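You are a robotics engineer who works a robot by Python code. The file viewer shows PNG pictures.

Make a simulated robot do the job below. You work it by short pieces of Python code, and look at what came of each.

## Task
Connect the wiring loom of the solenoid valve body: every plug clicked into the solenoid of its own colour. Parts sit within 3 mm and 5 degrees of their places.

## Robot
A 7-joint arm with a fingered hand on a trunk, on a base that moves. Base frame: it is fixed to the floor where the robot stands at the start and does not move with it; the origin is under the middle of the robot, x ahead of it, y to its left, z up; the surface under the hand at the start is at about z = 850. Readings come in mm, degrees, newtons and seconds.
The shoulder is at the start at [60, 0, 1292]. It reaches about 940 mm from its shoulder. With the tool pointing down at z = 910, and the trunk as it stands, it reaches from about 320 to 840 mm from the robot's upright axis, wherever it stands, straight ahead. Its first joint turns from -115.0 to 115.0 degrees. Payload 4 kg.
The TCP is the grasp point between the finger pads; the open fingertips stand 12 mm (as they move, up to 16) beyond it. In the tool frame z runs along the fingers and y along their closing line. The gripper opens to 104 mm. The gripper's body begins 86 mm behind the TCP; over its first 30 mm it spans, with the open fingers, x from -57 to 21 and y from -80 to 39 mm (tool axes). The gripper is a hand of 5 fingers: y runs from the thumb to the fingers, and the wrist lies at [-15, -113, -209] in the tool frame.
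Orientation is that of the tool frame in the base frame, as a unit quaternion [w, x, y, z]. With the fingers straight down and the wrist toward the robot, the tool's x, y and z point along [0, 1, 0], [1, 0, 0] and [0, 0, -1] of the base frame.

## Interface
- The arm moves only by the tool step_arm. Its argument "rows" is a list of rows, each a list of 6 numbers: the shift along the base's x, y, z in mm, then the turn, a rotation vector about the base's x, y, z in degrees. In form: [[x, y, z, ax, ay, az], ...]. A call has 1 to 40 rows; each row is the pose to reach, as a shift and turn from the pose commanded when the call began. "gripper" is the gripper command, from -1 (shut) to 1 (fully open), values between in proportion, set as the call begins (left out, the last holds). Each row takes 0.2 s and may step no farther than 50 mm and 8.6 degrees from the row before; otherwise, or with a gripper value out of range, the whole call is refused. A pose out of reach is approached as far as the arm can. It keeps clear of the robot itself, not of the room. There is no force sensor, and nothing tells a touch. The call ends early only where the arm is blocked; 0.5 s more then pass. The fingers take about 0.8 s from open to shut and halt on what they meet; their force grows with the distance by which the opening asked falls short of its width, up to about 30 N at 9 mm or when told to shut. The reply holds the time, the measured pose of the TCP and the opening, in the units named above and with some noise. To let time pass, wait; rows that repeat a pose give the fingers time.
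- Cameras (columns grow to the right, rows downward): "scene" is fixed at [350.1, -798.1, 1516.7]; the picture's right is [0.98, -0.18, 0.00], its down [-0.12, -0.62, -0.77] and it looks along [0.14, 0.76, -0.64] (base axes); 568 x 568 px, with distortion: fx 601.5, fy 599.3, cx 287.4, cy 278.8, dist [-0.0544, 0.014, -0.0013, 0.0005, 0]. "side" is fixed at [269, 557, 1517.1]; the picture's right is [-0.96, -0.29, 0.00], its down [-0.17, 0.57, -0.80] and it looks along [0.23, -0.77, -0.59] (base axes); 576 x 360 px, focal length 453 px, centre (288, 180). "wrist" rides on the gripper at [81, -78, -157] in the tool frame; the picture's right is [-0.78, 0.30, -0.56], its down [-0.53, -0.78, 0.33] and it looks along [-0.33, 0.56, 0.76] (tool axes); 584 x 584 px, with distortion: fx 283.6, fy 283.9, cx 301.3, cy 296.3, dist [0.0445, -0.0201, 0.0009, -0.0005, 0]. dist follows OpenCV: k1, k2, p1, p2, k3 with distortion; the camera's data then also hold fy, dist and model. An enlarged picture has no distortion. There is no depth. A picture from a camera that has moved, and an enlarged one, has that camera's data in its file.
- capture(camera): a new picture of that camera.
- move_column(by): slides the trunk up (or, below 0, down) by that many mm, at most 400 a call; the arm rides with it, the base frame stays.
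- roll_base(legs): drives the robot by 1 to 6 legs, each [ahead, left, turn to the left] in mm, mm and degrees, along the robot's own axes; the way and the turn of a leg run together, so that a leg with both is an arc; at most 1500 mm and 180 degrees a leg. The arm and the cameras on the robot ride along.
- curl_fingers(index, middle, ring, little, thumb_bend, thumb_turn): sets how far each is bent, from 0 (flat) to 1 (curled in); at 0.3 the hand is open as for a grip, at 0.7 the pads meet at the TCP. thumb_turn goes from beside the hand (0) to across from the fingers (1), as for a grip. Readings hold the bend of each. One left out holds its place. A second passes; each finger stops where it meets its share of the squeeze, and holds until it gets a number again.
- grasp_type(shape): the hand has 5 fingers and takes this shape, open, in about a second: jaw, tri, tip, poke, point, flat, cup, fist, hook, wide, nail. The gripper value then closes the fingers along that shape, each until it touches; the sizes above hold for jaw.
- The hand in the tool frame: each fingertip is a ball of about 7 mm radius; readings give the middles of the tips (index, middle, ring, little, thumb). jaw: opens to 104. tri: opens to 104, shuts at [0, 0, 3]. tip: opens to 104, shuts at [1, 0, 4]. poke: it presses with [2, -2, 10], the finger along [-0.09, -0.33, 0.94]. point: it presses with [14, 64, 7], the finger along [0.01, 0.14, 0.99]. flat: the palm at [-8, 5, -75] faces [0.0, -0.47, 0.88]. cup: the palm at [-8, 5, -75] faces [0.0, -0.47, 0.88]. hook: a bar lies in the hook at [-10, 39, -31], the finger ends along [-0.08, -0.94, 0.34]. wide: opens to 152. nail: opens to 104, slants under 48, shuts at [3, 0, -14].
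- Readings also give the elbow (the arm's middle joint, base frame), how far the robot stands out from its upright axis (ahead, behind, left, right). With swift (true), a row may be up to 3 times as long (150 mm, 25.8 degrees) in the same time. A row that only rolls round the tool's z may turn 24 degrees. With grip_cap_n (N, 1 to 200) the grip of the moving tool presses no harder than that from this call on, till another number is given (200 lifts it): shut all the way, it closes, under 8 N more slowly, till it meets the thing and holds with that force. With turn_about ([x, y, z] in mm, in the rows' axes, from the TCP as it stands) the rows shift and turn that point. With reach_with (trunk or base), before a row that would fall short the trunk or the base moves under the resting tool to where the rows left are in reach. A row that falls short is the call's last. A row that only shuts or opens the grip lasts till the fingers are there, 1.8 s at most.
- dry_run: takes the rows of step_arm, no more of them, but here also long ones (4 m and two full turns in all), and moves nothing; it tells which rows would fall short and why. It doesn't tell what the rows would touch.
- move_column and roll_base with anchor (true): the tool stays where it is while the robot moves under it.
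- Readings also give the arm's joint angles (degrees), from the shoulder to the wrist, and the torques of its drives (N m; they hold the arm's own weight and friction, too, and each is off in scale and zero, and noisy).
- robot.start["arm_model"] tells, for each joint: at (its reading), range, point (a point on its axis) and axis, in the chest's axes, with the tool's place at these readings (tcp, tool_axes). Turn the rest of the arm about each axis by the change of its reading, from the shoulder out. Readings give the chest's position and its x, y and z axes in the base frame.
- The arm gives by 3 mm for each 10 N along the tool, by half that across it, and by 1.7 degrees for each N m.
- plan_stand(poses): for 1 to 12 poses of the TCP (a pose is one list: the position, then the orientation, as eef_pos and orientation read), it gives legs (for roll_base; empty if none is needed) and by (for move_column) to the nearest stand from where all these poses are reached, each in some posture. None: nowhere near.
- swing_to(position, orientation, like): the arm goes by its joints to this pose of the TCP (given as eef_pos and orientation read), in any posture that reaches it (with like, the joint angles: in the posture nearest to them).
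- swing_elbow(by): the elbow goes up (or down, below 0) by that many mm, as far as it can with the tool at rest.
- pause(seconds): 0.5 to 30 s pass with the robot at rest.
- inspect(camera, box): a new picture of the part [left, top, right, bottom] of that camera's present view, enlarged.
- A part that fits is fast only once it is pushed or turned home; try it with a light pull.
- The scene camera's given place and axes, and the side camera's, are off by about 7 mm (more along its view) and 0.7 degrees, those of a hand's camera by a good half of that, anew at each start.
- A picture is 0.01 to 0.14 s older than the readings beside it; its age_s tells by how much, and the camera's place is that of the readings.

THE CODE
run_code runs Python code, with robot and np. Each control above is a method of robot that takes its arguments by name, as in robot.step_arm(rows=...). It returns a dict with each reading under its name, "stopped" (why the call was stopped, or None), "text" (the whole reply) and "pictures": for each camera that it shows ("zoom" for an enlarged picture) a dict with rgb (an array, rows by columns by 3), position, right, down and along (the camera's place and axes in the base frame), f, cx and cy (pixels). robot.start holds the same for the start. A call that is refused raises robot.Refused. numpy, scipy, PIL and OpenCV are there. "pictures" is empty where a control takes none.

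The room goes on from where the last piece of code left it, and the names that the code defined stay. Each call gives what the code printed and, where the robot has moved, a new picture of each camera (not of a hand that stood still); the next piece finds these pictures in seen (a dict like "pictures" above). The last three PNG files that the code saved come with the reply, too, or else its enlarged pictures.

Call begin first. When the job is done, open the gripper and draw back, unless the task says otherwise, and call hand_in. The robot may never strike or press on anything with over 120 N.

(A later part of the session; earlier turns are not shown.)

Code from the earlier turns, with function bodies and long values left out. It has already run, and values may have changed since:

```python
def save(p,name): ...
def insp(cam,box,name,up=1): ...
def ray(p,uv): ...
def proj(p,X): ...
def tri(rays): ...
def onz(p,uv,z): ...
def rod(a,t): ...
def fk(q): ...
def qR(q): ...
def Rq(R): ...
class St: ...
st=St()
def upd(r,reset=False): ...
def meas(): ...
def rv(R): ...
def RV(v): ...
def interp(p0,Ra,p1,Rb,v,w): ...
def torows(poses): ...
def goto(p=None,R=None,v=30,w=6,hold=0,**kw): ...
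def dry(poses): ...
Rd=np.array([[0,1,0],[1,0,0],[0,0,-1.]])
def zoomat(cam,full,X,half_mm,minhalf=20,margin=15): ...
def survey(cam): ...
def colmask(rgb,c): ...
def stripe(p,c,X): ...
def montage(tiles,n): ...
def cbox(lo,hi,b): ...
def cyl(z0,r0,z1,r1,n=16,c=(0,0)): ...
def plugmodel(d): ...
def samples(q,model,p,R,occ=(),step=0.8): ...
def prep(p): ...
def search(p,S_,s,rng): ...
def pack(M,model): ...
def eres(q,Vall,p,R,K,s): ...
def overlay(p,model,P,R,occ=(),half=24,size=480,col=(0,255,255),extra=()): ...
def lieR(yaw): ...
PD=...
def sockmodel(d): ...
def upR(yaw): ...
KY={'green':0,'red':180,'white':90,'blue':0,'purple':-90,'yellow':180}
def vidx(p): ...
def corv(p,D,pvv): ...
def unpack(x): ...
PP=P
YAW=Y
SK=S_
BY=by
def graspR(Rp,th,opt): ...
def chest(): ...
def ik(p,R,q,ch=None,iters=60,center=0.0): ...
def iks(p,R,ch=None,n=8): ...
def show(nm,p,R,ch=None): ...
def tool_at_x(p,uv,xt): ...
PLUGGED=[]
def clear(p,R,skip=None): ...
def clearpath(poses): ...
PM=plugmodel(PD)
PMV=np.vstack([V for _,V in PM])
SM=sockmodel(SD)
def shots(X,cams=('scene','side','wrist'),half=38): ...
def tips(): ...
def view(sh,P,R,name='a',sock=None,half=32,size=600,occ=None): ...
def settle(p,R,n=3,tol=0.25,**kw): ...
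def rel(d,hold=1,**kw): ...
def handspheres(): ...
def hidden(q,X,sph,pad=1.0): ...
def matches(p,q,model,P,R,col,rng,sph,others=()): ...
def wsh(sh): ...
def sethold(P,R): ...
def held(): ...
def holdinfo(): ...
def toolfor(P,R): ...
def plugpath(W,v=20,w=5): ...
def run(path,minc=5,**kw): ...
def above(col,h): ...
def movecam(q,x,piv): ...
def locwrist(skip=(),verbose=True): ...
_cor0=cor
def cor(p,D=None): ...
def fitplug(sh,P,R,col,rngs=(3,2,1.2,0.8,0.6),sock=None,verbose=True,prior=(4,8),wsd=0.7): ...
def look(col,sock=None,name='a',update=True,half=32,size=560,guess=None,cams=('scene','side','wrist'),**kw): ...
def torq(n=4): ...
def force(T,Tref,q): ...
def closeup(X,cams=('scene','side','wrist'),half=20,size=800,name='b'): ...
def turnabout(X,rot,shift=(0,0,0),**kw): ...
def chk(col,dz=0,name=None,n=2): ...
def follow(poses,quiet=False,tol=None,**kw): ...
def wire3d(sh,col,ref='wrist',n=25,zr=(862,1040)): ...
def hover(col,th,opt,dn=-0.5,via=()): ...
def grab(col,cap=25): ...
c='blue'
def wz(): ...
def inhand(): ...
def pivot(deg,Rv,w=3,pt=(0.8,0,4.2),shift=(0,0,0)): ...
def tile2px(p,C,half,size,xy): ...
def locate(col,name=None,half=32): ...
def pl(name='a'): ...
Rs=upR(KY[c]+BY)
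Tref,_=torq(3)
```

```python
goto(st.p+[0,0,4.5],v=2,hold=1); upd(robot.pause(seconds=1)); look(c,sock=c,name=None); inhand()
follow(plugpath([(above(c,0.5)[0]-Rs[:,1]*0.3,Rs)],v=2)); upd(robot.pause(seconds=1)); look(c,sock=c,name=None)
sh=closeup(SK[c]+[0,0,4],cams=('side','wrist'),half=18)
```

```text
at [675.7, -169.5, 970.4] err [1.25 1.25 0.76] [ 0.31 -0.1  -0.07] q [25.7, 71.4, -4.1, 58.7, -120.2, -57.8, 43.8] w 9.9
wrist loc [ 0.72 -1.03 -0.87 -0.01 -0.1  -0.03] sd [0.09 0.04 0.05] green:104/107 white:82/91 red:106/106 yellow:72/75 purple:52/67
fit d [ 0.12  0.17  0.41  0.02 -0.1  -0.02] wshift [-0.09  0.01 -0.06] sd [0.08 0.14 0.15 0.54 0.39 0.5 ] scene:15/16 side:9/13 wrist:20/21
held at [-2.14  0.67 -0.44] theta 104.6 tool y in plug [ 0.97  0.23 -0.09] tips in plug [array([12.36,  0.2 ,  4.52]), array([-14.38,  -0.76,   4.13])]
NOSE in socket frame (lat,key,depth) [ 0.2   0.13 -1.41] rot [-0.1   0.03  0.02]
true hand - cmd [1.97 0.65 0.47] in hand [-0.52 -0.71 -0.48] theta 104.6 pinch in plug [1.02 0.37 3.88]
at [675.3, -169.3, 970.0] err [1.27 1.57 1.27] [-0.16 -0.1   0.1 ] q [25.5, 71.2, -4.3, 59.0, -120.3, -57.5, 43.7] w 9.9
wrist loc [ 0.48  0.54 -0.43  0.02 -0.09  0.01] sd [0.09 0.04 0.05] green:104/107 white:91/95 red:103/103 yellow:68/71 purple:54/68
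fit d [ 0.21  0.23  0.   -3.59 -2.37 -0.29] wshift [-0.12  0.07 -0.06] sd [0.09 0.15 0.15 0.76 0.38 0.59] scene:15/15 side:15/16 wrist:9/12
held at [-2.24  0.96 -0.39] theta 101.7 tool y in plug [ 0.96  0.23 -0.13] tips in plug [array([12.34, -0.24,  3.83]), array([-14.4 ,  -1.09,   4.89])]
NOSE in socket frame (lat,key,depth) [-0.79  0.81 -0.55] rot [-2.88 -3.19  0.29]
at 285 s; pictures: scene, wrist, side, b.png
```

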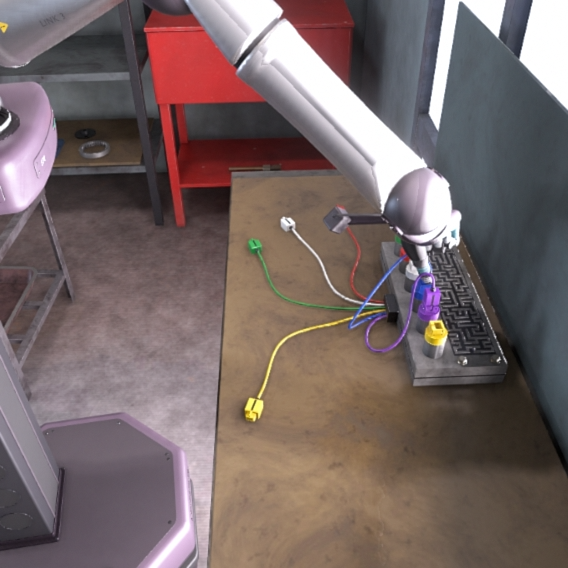

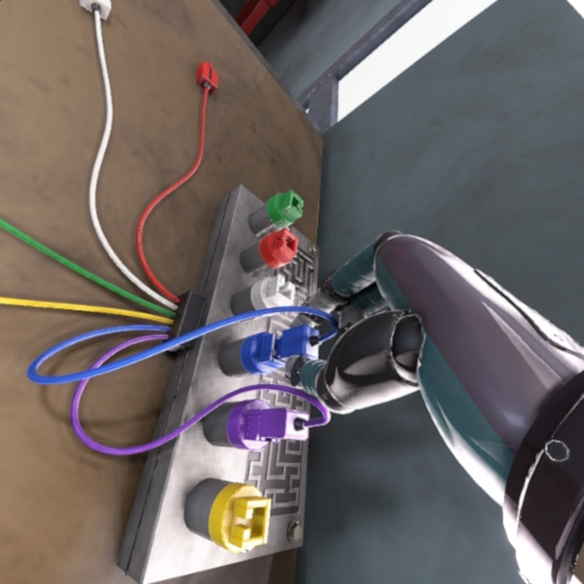

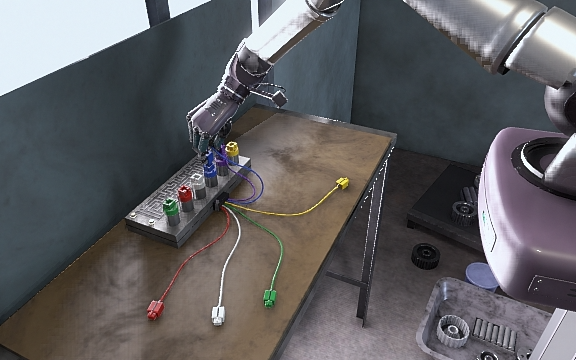

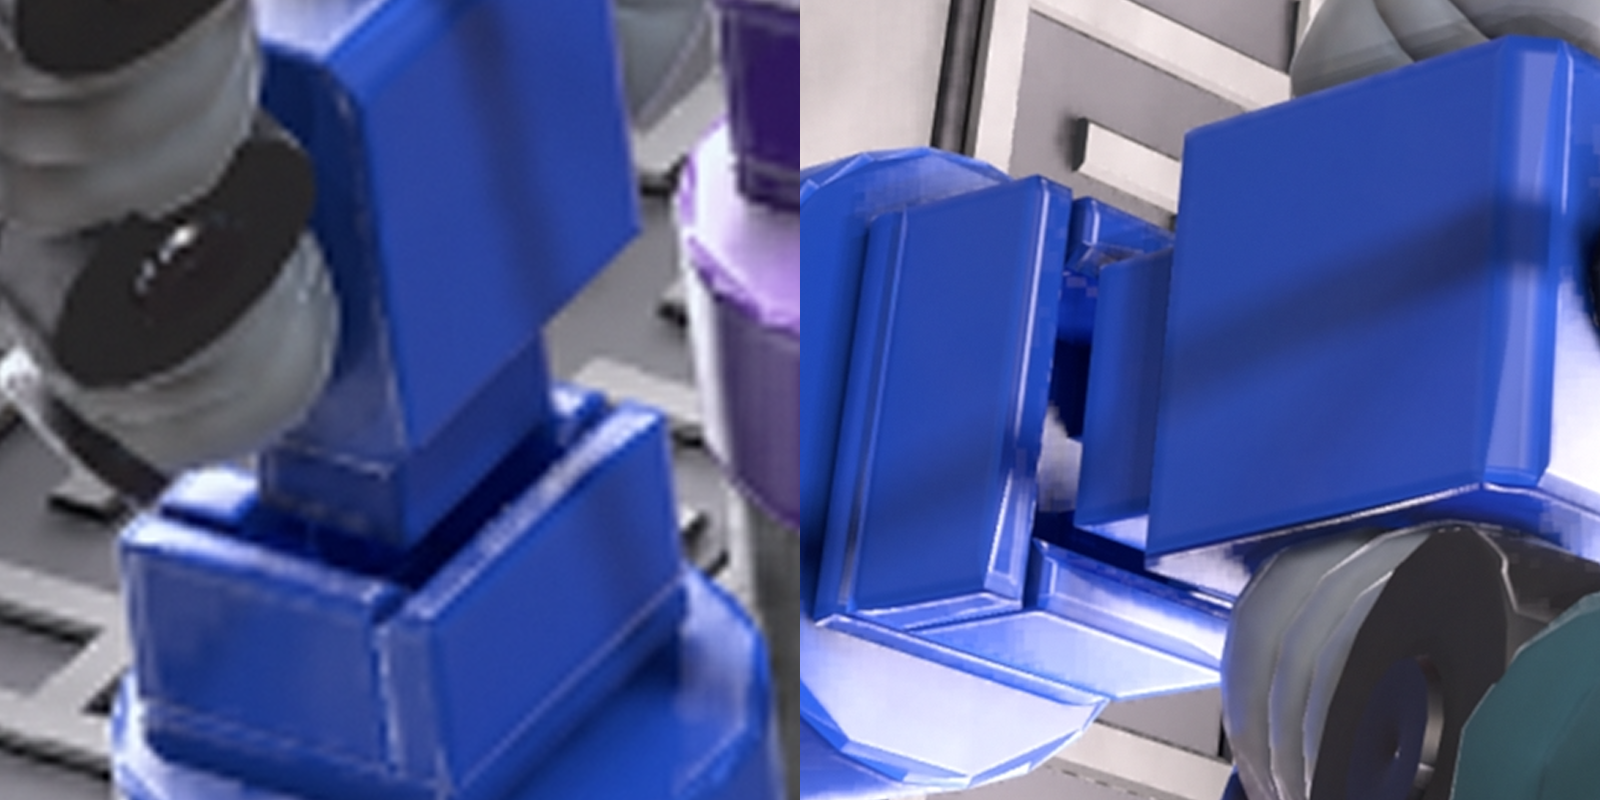

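```python
goto(st.p+[0,0,-4],v=2,hold=1); st.P,st.Rp=above(c,-1.5); chk(c)
goto(st.p+[0,0,-2.5],v=1.5,hold=1); st.P,st.Rp=above(c,-2.5); chk(c)
sh=closeup(SK[c]+[0,0,6],cams=('side','wrist'),half=22)
```

```text
at [675.4, -170.1, 967.5] err [1.37 0.77 2.77] [-0.16 -0.1   0.1 ] q [25.4, 71.6, -4.3, 58.8, -120.2, -57.4, 43.6] w 9.9
F [-0.15  0.87  5.01] in socket [ 0.84 -0.28 -5.01]
wrist loc [ 0.82  0.55 -0.94  0.08 -0.02  0.03] sd [0.08 0.04 0.05] green:101/103 white:83/90 red:103/104 yellow:70/73 purple:48/60
fit d [ 0.41  0.42  0.09 -1.59 -2.17  0.99] wshift [-0.05 -0.03 -0.06] sd [0.1  0.19 0.15 1.37 0.59 0.72] scene:14/19 side:11/14 wrist:17/17
NOSE in socket frame (lat,key,depth) [0.07 1.12 1.39] rot [-2.38 -1.25 -0.99]
at [674.8, -170.6, 966.8] err [0.77 0.27 4.57] [-0.14 -0.11 -0.03] q [25.4, 71.9, -4.3, 58.4, -120.1, -57.4, 43.6] w 10.0
F [-1.    0.99  8.2 ] in socket [ 0.83 -1.14 -8.2 ]
wrist loc [ 0.1  -1.55  1.16 -0.02 -0.08 -0.04] sd [0.08 0.04 0.05] green:103/105 white:85/89 red:104/105 yellow:68/74 purple:34/48
fit d [ 0.88  0.63  0.03  0.79 -1.49  2.65] wshift [ 0.01 -0.09 -0.03] sd [0.11 0.22 0.17 1.58 0.64 0.9 ] scene:14/19 side:11/13 wrist:14/15
NOSE in socket frame (lat,key,depth) [1.09 1.21 2.46] rot [-1.36  1.   -2.65]
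at 288 s; pictures: scene, wrist, side, b.png
```

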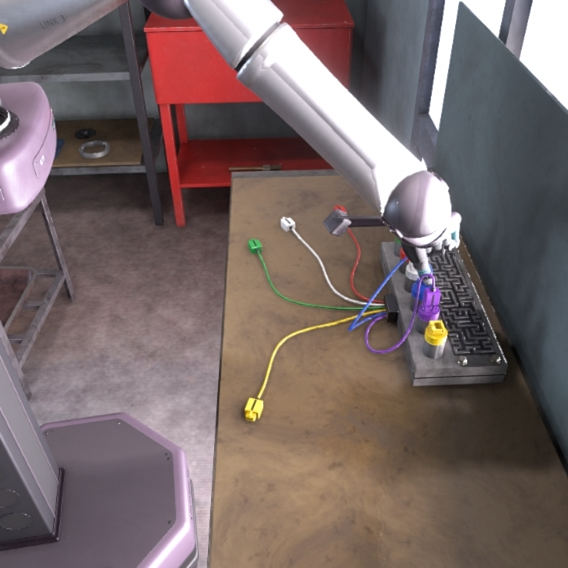

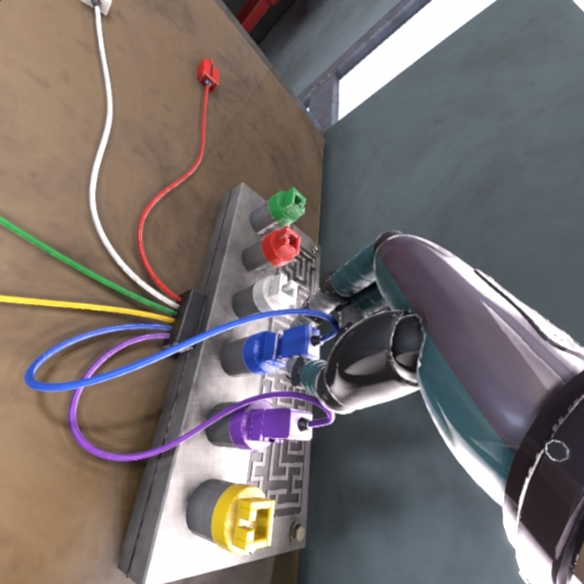

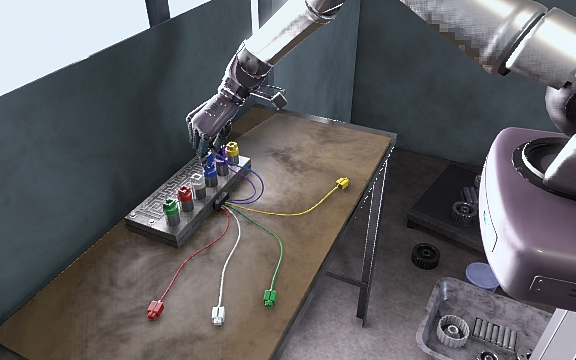

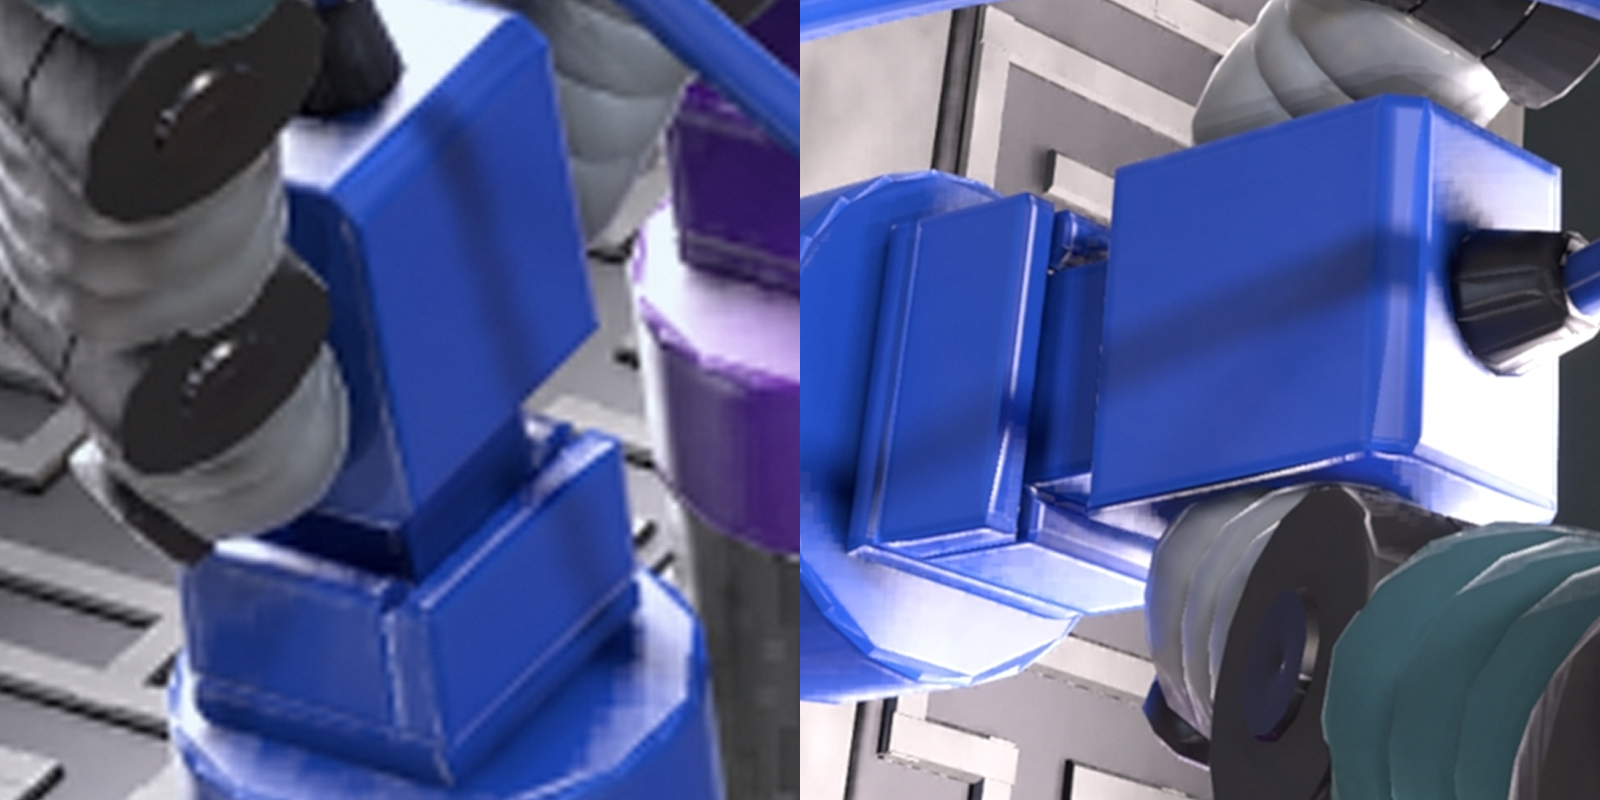

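```python
def depthscan(col,name=None):
    Rs=upR(KY[col]+BY); sh=shots(SK[col]+[0,0,9],half=44); x,piv,sd=locwrist(skip=[col],verbose=False)
    if 'wrist' in sh: sh['wrist']['adj']=(x,piv)
    sph=handspheres(); oth=[V@Rs.T+SK[col] for _,V in SM]; best=None
    for d in (2,3.5,5,7.5):
        P,R=fitplug(sh,*above(col,-d),col,rngs=(1.5,1,0.6),sock=col,wsd=np.hypot(sd,.15),verbose=False,prior=(np.array([1,1,2]),3)); n=0
        for k,p in sh.items():
            q=cor(wsh(sh)[k]); M,s=matches(p,q,PM,P,R,col,0.6,sph,oth)
            if len(M): n+=(np.abs(eres(q,PMV,P,R,pack(M,PM),s))<.25).sum()
        if best is None or n>best[0]: best=(n,P,R,st.wshift.copy())
    n,st.P,st.Rp,st.wshift=best; st.sh=sh; st.tipp=Rs.T@(st.P+st.Rp[:,2]*PD[6]-SK[col]); st.rot=rv(Rs.T@st.Rp)
    print(f'   {col} nose',st.tipp,'rot',st.rot,'inliers',n)
    if name: view(wsh(sh),st.P,st.Rp,name,col,half=30,size=560)
def chk2(col,name=None):
    T,q=torq(2); st.F=upR(KY[col]+BY).T@force(T,Tref,q); print('F(lat,key,down)',st.F,end=''); depthscan(col,name)
for k in range(3):
    goto(st.p+[0,0,-2.5],v=1.5,hold=1,quiet=True); chk2(c)
    if st.tipp[2]>6 or st.F[2]<-17: break
sh=closeup(SK[c]+[0,0,6],cams=('side','wrist'),half=22)
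```

```text
F(lat,key,down) [  1.67  -1.89 -10.54]   blue nose [-0.5   1.56  3.52] rot [-0.53 -1.86 -1.77] inliers 38
F(lat,key,down) [  1.5   -2.67 -10.23]   blue nose [ 0.53 -0.04  6.28] rot [ 2.25 -0.05 -2.39] inliers 34
at 292 s; pictures: scene, wrist, side, b.png
```

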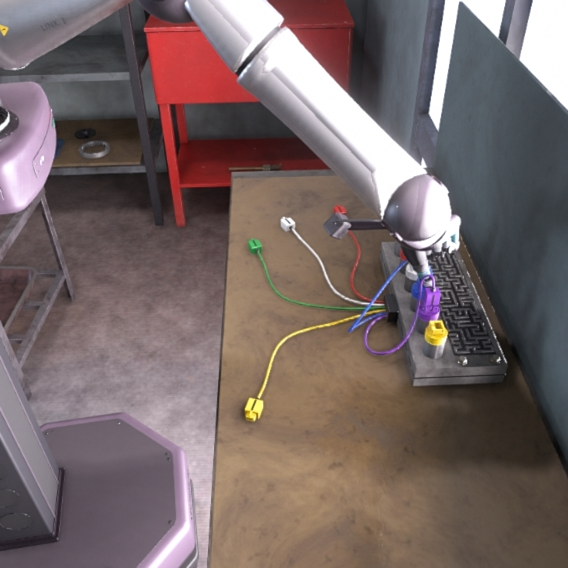

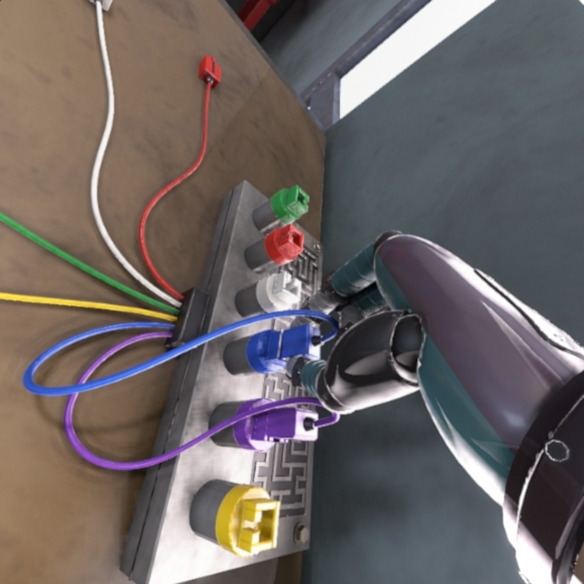

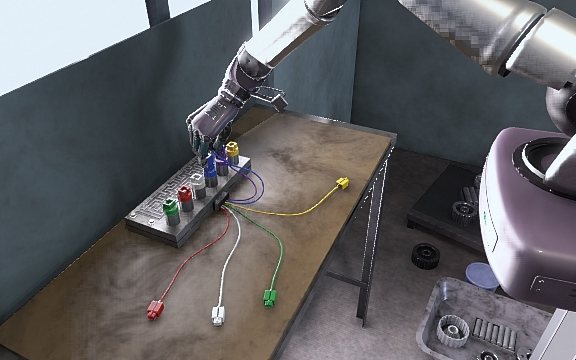

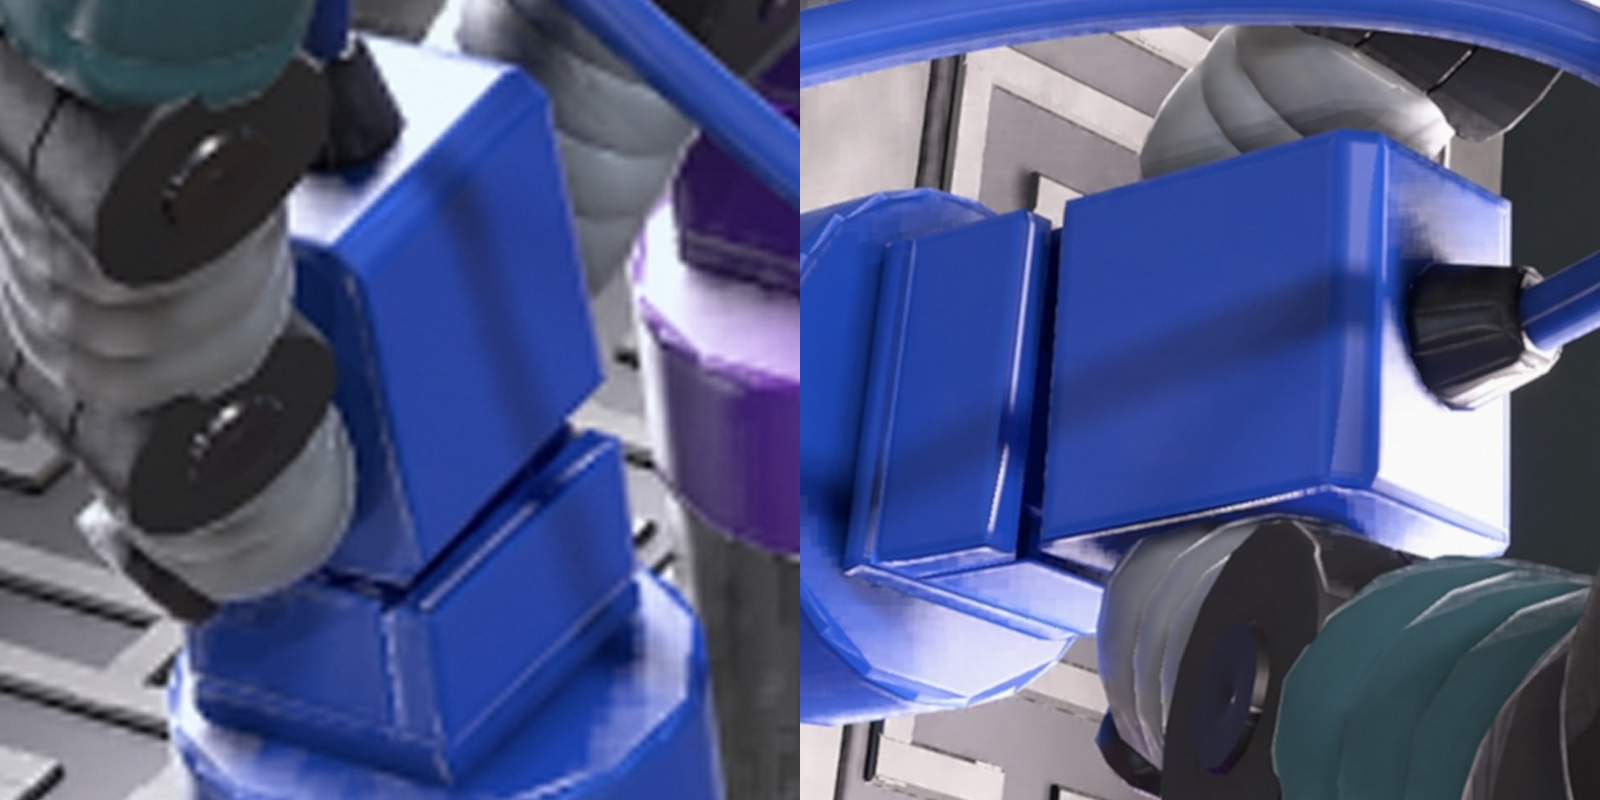

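```python
goto(st.p+Rs@np.array([0.3,-0.9,2.5]),v=1.5,hold=1,quiet=True); chk2(c)
goto(st.p+Rs@np.array([0,0,1.5]),v=1.5,hold=1,quiet=True); chk2(c)
sh=closeup(SK[c]+[0,0,6],cams=('side','wrist'),half=22)
```

```text
F(lat,key,down) [  1.8   -2.   -11.87]   blue nose [ 1.08 -1.2   7.75] rot [ 3.34  1.88 -3.38] inliers 36
F(lat,key,down) [  0.82  -1.87 -14.23]   blue nose [ 0.74 -0.65  8.04] rot [ 1.68  1.4  -2.98] inliers 32
at 295 s; pictures: scene, wrist, side, b.png
```

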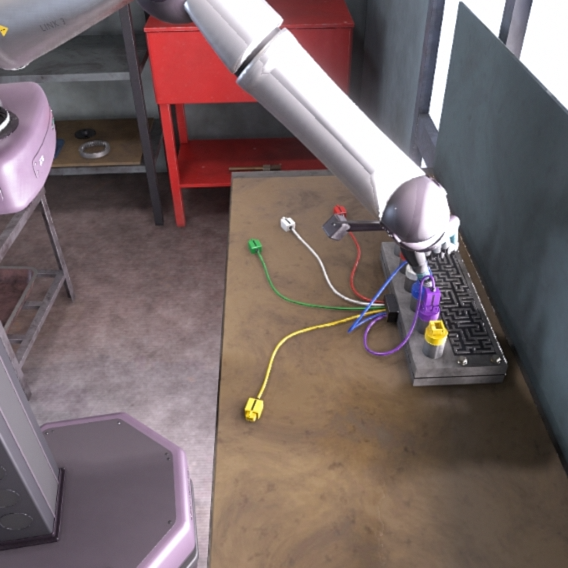

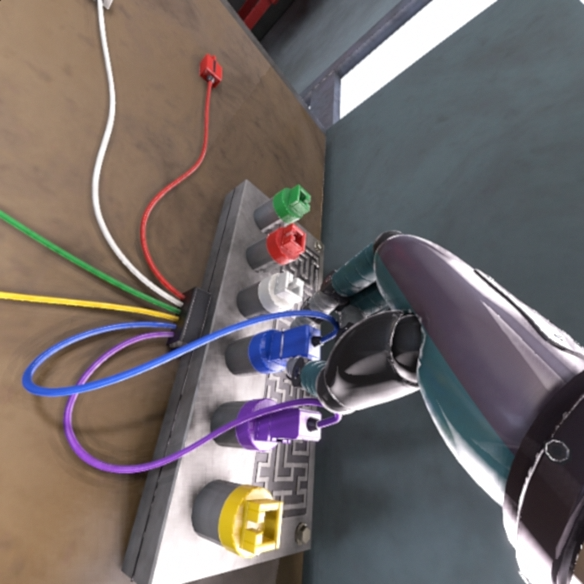

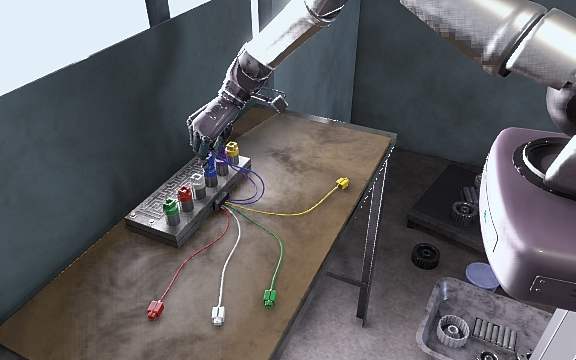

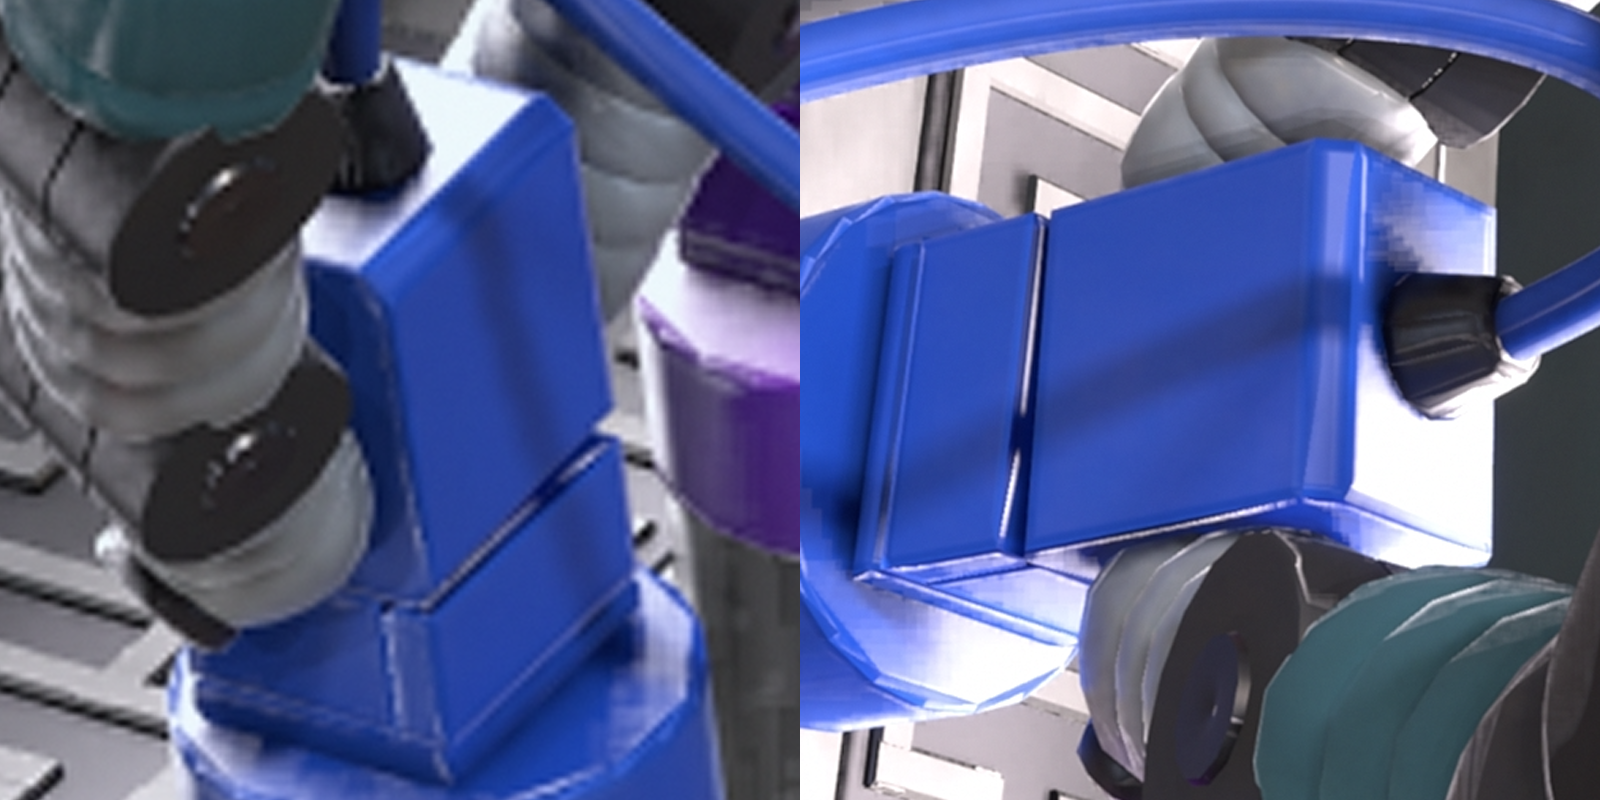

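```python
goto(st.p+Rs@np.array([0,0,-8]),v=2,hold=1,quiet=True); chk2(c)
goto(st.p+Rs@np.array([0,0,-3.5]),v=1.5,hold=1,quiet=True); chk2(c)
goto(st.p+Rs@np.array([0,0,5.5]),v=1.5,hold=1,quiet=True); chk2(c,name='a')
```

```text
F(lat,key,down) [1.19 2.88 1.  ]   blue nose [-0.27 -0.35  7.2 ] rot [-0.2  -0.25 -1.81] inliers 23
F(lat,key,down) [1.35 4.16 4.7 ]   blue nose [-0.11 -0.11  8.48] rot [ 0.05 -0.27 -2.07] inliers 28
F(lat,key,down) [ 1.13  0.41 -4.12]   blue nose [ 1.37 -0.67  8.49] rot [ 1.15  2.02 -3.17] inliers 25
at 301 s; pictures: scene, wrist, side, a.png
```

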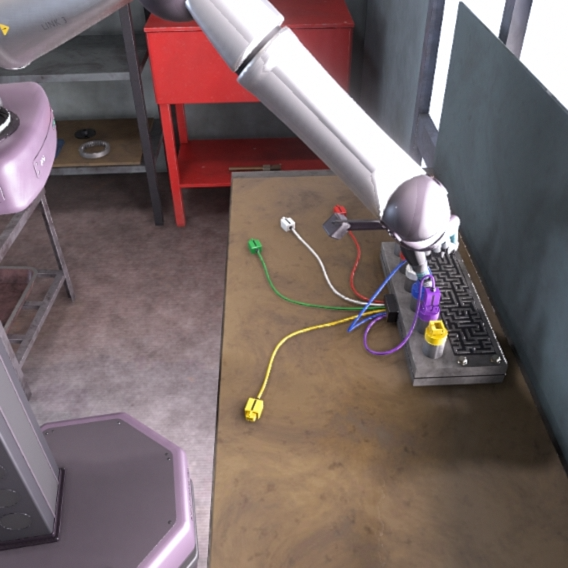

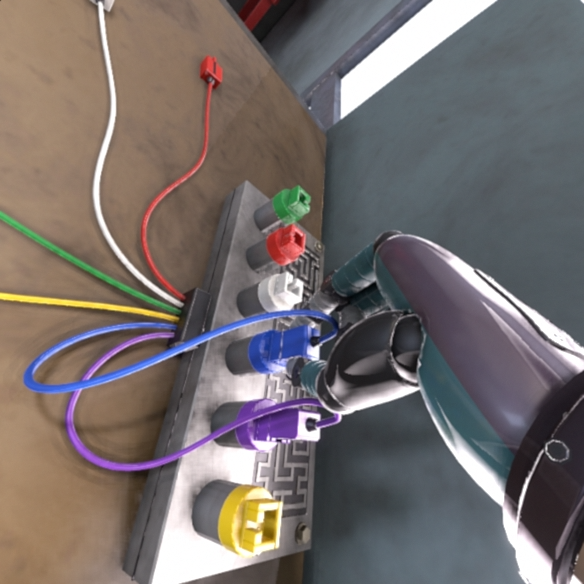

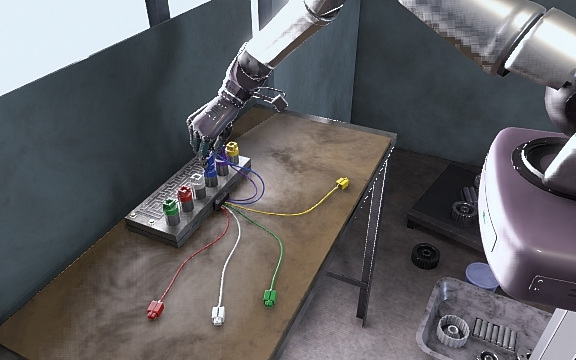

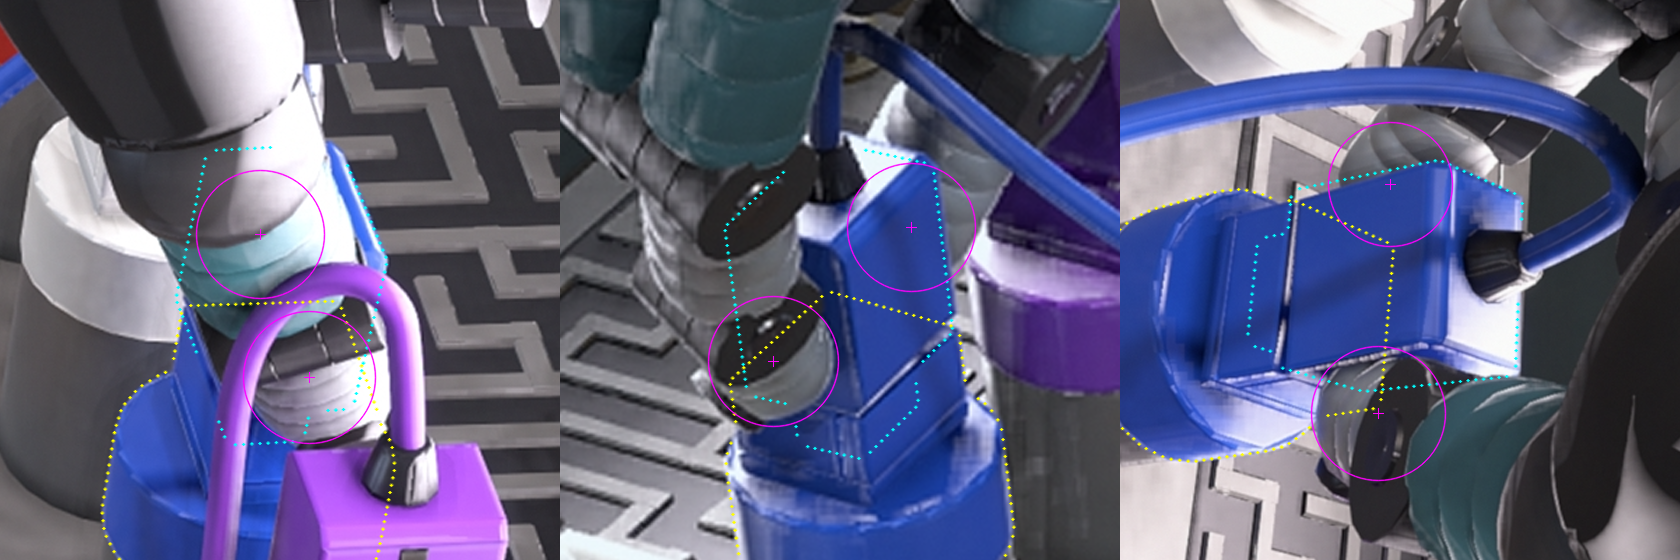

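```python
turnabout(SK[c]+[0,0,8],Rs@np.array([0,0,2.5]),shift=[0.3,0,1.2],hold=1)
goto(gripper=-0.5,grip_cap_n=10,hold=5); print(st.r['fingertips']); st.tol=8
goto(st.p+[2,1,25],v=5); goto(st.p+[5,3,30],v=8); goto(st.p+[-20,0,50],v=15); st.tol=6
PLUGGED.append('blue')
run(interp(st.p,st.R,np.array([520,-60,1100.]),RV([0,0,25])@RV([0,15,0])@Rd,25,6)); upd(robot.pause(seconds=1.5))
depthscan('blue','a'); depthscan('purple')
```

```text
at [675.1, -169.6, 960.6] err [1.58 0.7  0.17] [-0.04  0.03  0.12] q [25.3, 71.6, -4.5, 60.1, -118.3, -55.4, 43.4] w 9.9
at [674.5, -170.1, 960.8] err [0.98 0.2  0.37] [-0.03  0.03  0.01] q [25.2, 71.5, -4.4, 60.3, -118.2, -55.1, 43.5] w 26.6
[[0.2, 20.4, 4.2], [-8.6, -4.1, -47.3], [-24.7, -6.9, -56.2], [-35.5, -7.8, -61.3], [-0.3, -20.8, 3.1]]
at [675.4, -170.7, 985.0] err [-0.12 -1.4  -0.43] [-0.03  0.03  0.01] q [24.6, 68.6, -5.3, 61.6, -118.4, -56.3, 44.9] w 26.5
at [680.3, -166.6, 1015.0] err [-0.22 -0.3  -0.43] [-0.05 -0.08  0.01] q [24.3, 65.5, -5.0, 61.9, -120.3, -57.3, 48.0] w 26.5
at [660.8, -165.4, 1065.6] err [0.28 0.9  0.17] [-0.05 -0.08  0.01] q [24.1, 57.6, -6.4, 68.6, -120.6, -59.3, 48.5] w 26.5
{'table': (211.9, 'iDIP'), 'wall': (119.6, 'lMCP'), 'body': (174.2, 'iDIP'), 'sock': (102.5, 'iDIP')}
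at [519.7, -61.0, 1100.9] err [-0.3 -1.   0.9] [-0.18 -0.06 -0.17] q [-7.0, 33.2, -25.7, 104.5, -130.9, -36.7, 104.1] w 26.5
   blue nose [-0.14  0.15  7.55] rot [-0.4  -1.15  0.36] inliers 72
   purple nose [-0.15  0.36  7.71] rot [-0.97 -0.01 -0.86] inliers 107
at 312 s; pictures: scene, wrist, side, a.png
```

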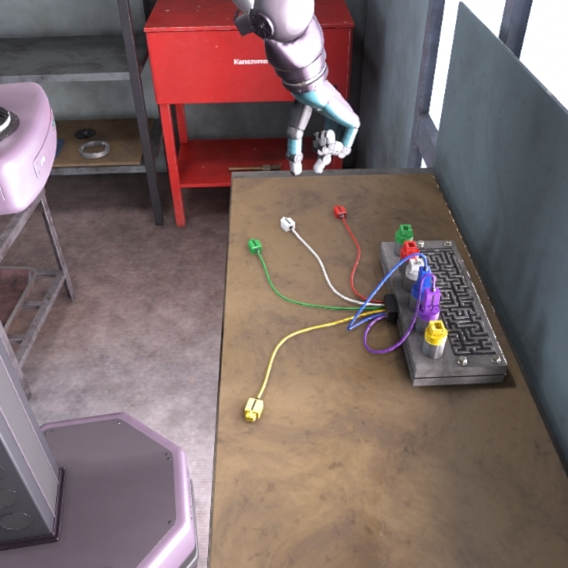

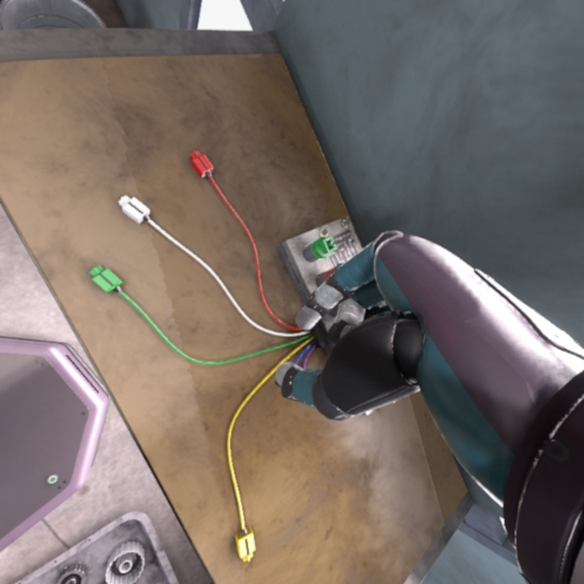

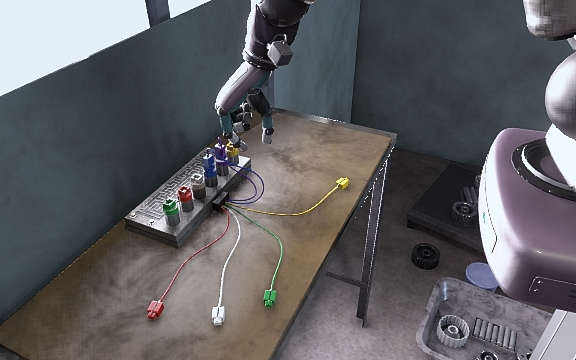

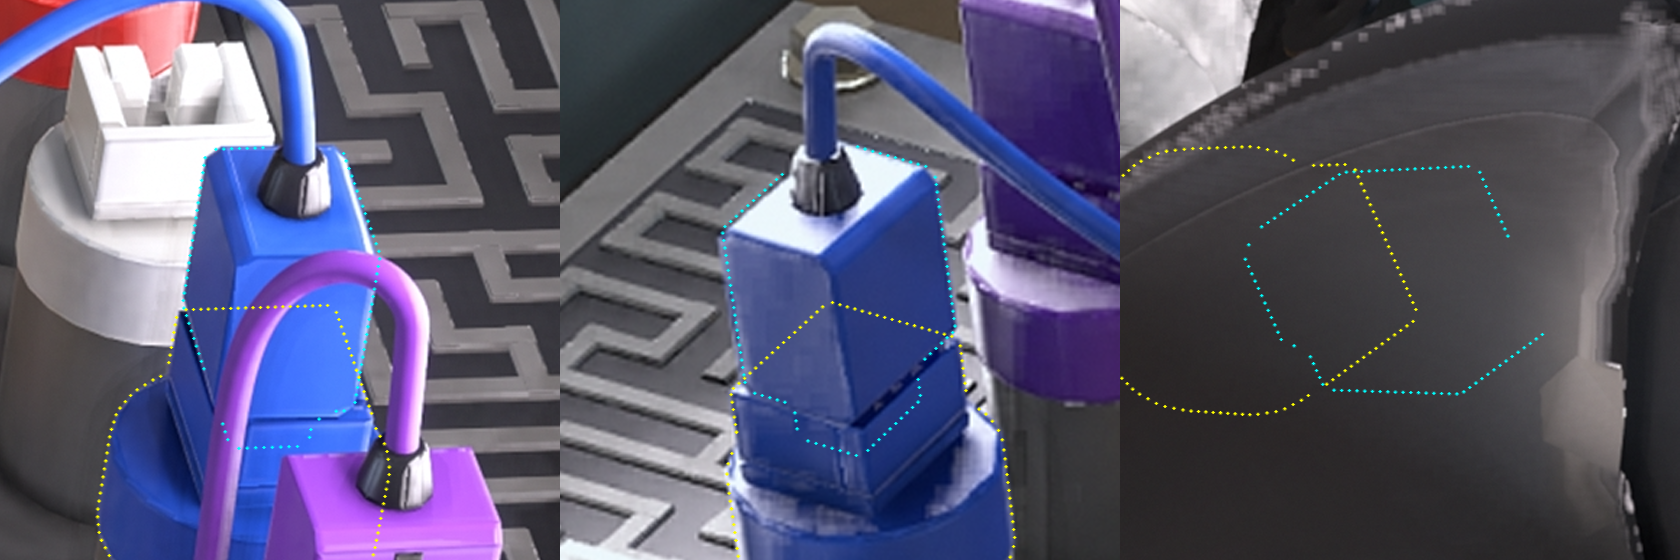

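```python
def inhand(verbose=True):
    q=st.sh['wrist']; qc=cor(q); qn=_cor0(q)
    Rc=np.c_[q['right'],q['down'],q['along']]; Rm=RV([-38.6,38.45,143.6])
    Ra=np.c_[qc['right'],qc['down'],qc['along']]@np.c_[qn['right'],qn['down'],qn['along']].T
    Rt=Ra@Rc@Rm.T; pc=qc['position']+st.wshift-Ra@(qn['position']-q['position']); pt=pc-Rt@np.array([81.2,-78.1,-157.3])
    hP=Rt.T@(st.P-pt); hR=Rt.T@st.Rp; z=hR[2]; st.pinch=hR.T@(np.array([0.3,0,3.4])-hP)
    if verbose: print('true hand - cmd',pt-st.p,'in hand',hP,'theta %.1f'%np.degrees(np.arctan2(z[2],-z[1])),'pinch in plug',st.pinch)
def straddle(col,th,opt,dn=-2.0,via=()):
    locate(col); st.dn=dn; hover(col,th,opt,dn,via); goto(st.pg+[0,0,2.0],v=6,hold=1); upd(robot.pause(seconds=1)); locate(col,name='a'); inhand()
c='white'; straddle(c,38,'B')
```

```text
fit d [ 0.02 -0.01 -0.   -0.07 -0.58 -0.3 ] wshift [-0.59  1.13 -0.66] sd [0.02 0.04 0.03 0.17 0.13 0.1 ] scene:85/125 side:127/146 wrist:161/172
white at [527.8  132.81 869.75] 108.7
{'table': (39.5, 'lPIP'), 'wall': (228.3, 'lMCP'), 'body': (78.8, 'lMCP'), 'sock': (118.5, 'lMCP')}
at [530.2, 127.4, 905.8] err [ 1.03 -1.37  2.03] [-0.06 -0.2   0.12] q [8.4, 69.6, 3.0, 97.3, -76.1, -44.2, 67.7] w 35.2
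at grasp {'table': (9.5, 'lPIP'), 'wall': (247.0, 'lMCP'), 'body': (70.3, 'lMCP'), 'sock': (118.5, 'lMCP')}
at [530.2, 128.6, 876.0] err [ 1.03 -0.17  0.23] [-0.06 -0.2   0.12] q [8.5, 74.3, 3.1, 94.2, -74.8, -44.5, 65.5] w 35.2
fit d [-0.03  0.11 -0.01  0.26 -0.27  0.05] wshift [ 0.6   1.64 -1.9 ] sd [0.03 0.06 0.05 0.21 0.15 0.12] side:127/144 wrist:147/152
white at [527.77 132.92 869.75] 108.7
true hand - cmd [ 1.65  2.19 -0.37] in hand [-1.24 -2.28  6.19] theta 37.8 pinch in plug [-2.29  3.14 -0.5 ]
at 319 s; pictures: scene, wrist, side, a.png
```

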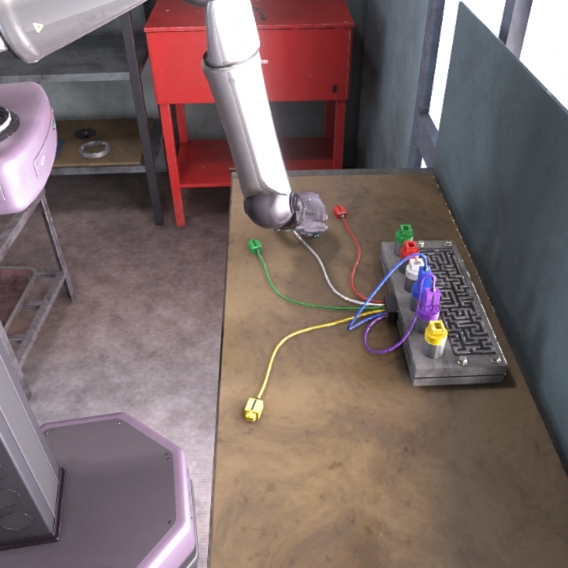

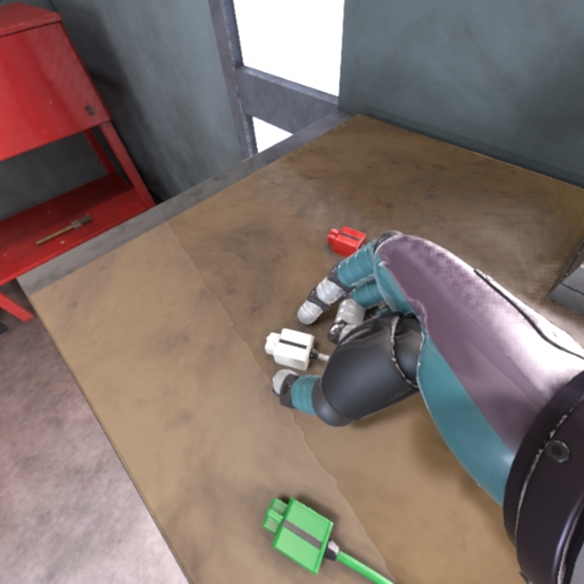

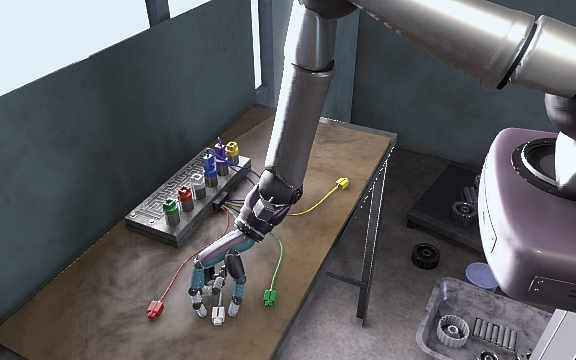

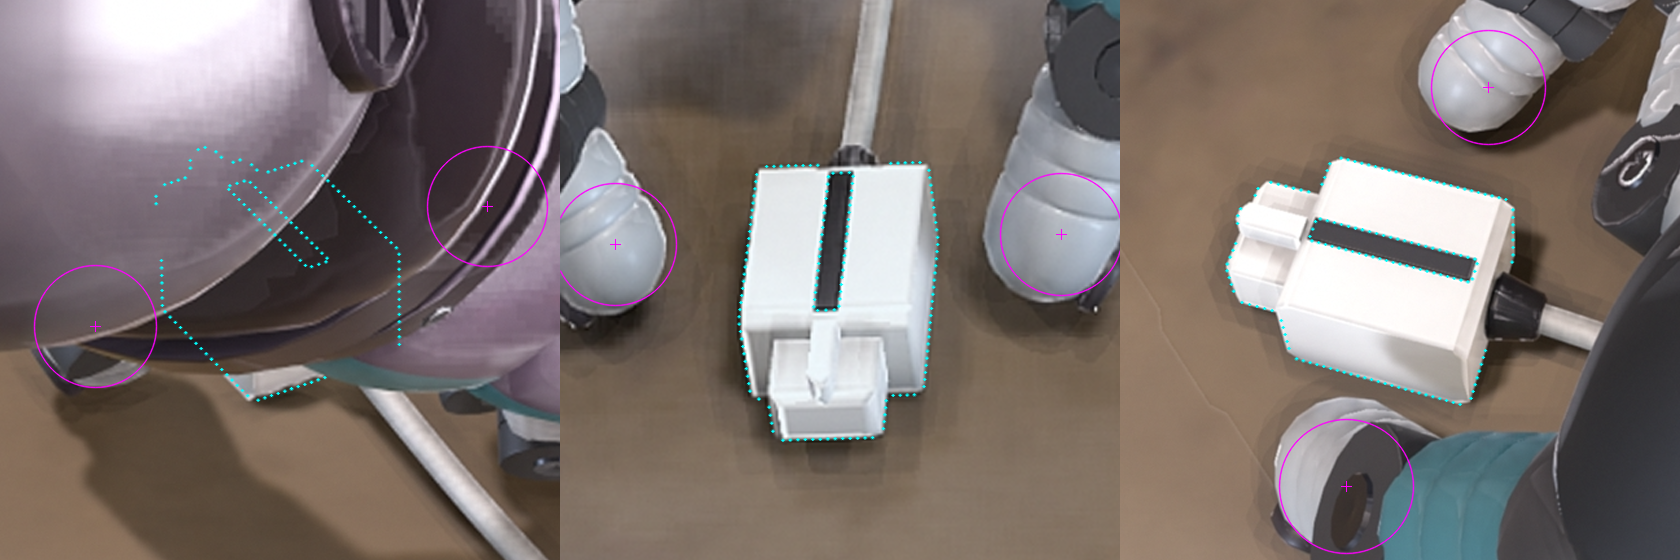

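```python
def take(col,cap=18,k=0.8):
    Rp=lieR(YAW[col]); d=Rp@(np.array([0,k,st.dn])-st.pinch); assert np.linalg.norm(d)<7
    goto(st.p+d,v=2,hold=1); upd(robot.pause(seconds=0.5)); locate(col); inhand()
    goto(gripper=-1,grip_cap_n=5,hold=6,quiet=True); goto(gripper=-1,grip_cap_n=cap,hold=3,quiet=True)
    sethold(PP[col],lieR(YAW[col])); goto(st.p+[0,0,25],v=6); upd(robot.pause(seconds=1.5)); look(col); inhand()
take(c)
```

```text
at [527.6, 126.5, 874.9] err [ 0.11 -0.11  1.48] [-0.06 -0.2   0.12] q [8.6, 74.6, 3.0, 94.2, -74.7, -44.7, 65.1] w 35.0
fit d [-0.01  0.03 -0.01  0.39 -0.28  0.01] wshift [ 0.15  1.13 -1.17] sd [0.03 0.06 0.05 0.21 0.15 0.12] side:129/143 wrist:145/150
white at [527.76 132.95 869.75] 108.7
true hand - cmd [ 2.12  2.28 -0.55] in hand [ 1.56 -0.46  5.2 ] theta 37.8 pinch in plug [-0.46  0.65 -2.1 ]
at [529.5, 127.0, 898.5] err [2.01 0.39 0.08] [-0.06 -0.2   0.12] q [8.6, 70.7, 3.0, 96.9, -75.7, -44.4, 66.8] w 12.6
fit d [ 0.22 -0.31 -1.3  -0.19  0.09  0.8 ] wshift [ 0.55  0.39 -0.82] sd [0.22 0.37 0.55 0.34 0.24 0.19] side:91/107 wrist:97/102
held at [1.32 2.4  7.34] theta 38.1 tool y in plug [-1.    0.   -0.02] tips in plug [array([-11.35,   2.87,  -2.93]), array([17.56,  3.87, -3.72])]
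true hand - cmd [ 2.31  1.89 -1.65] in hand [ 1.51 -0.41  5.4 ] theta 38.1 pinch in plug [-0.37  0.82 -2.19]
at 327 s; pictures: scene, wrist, side, a.png
```

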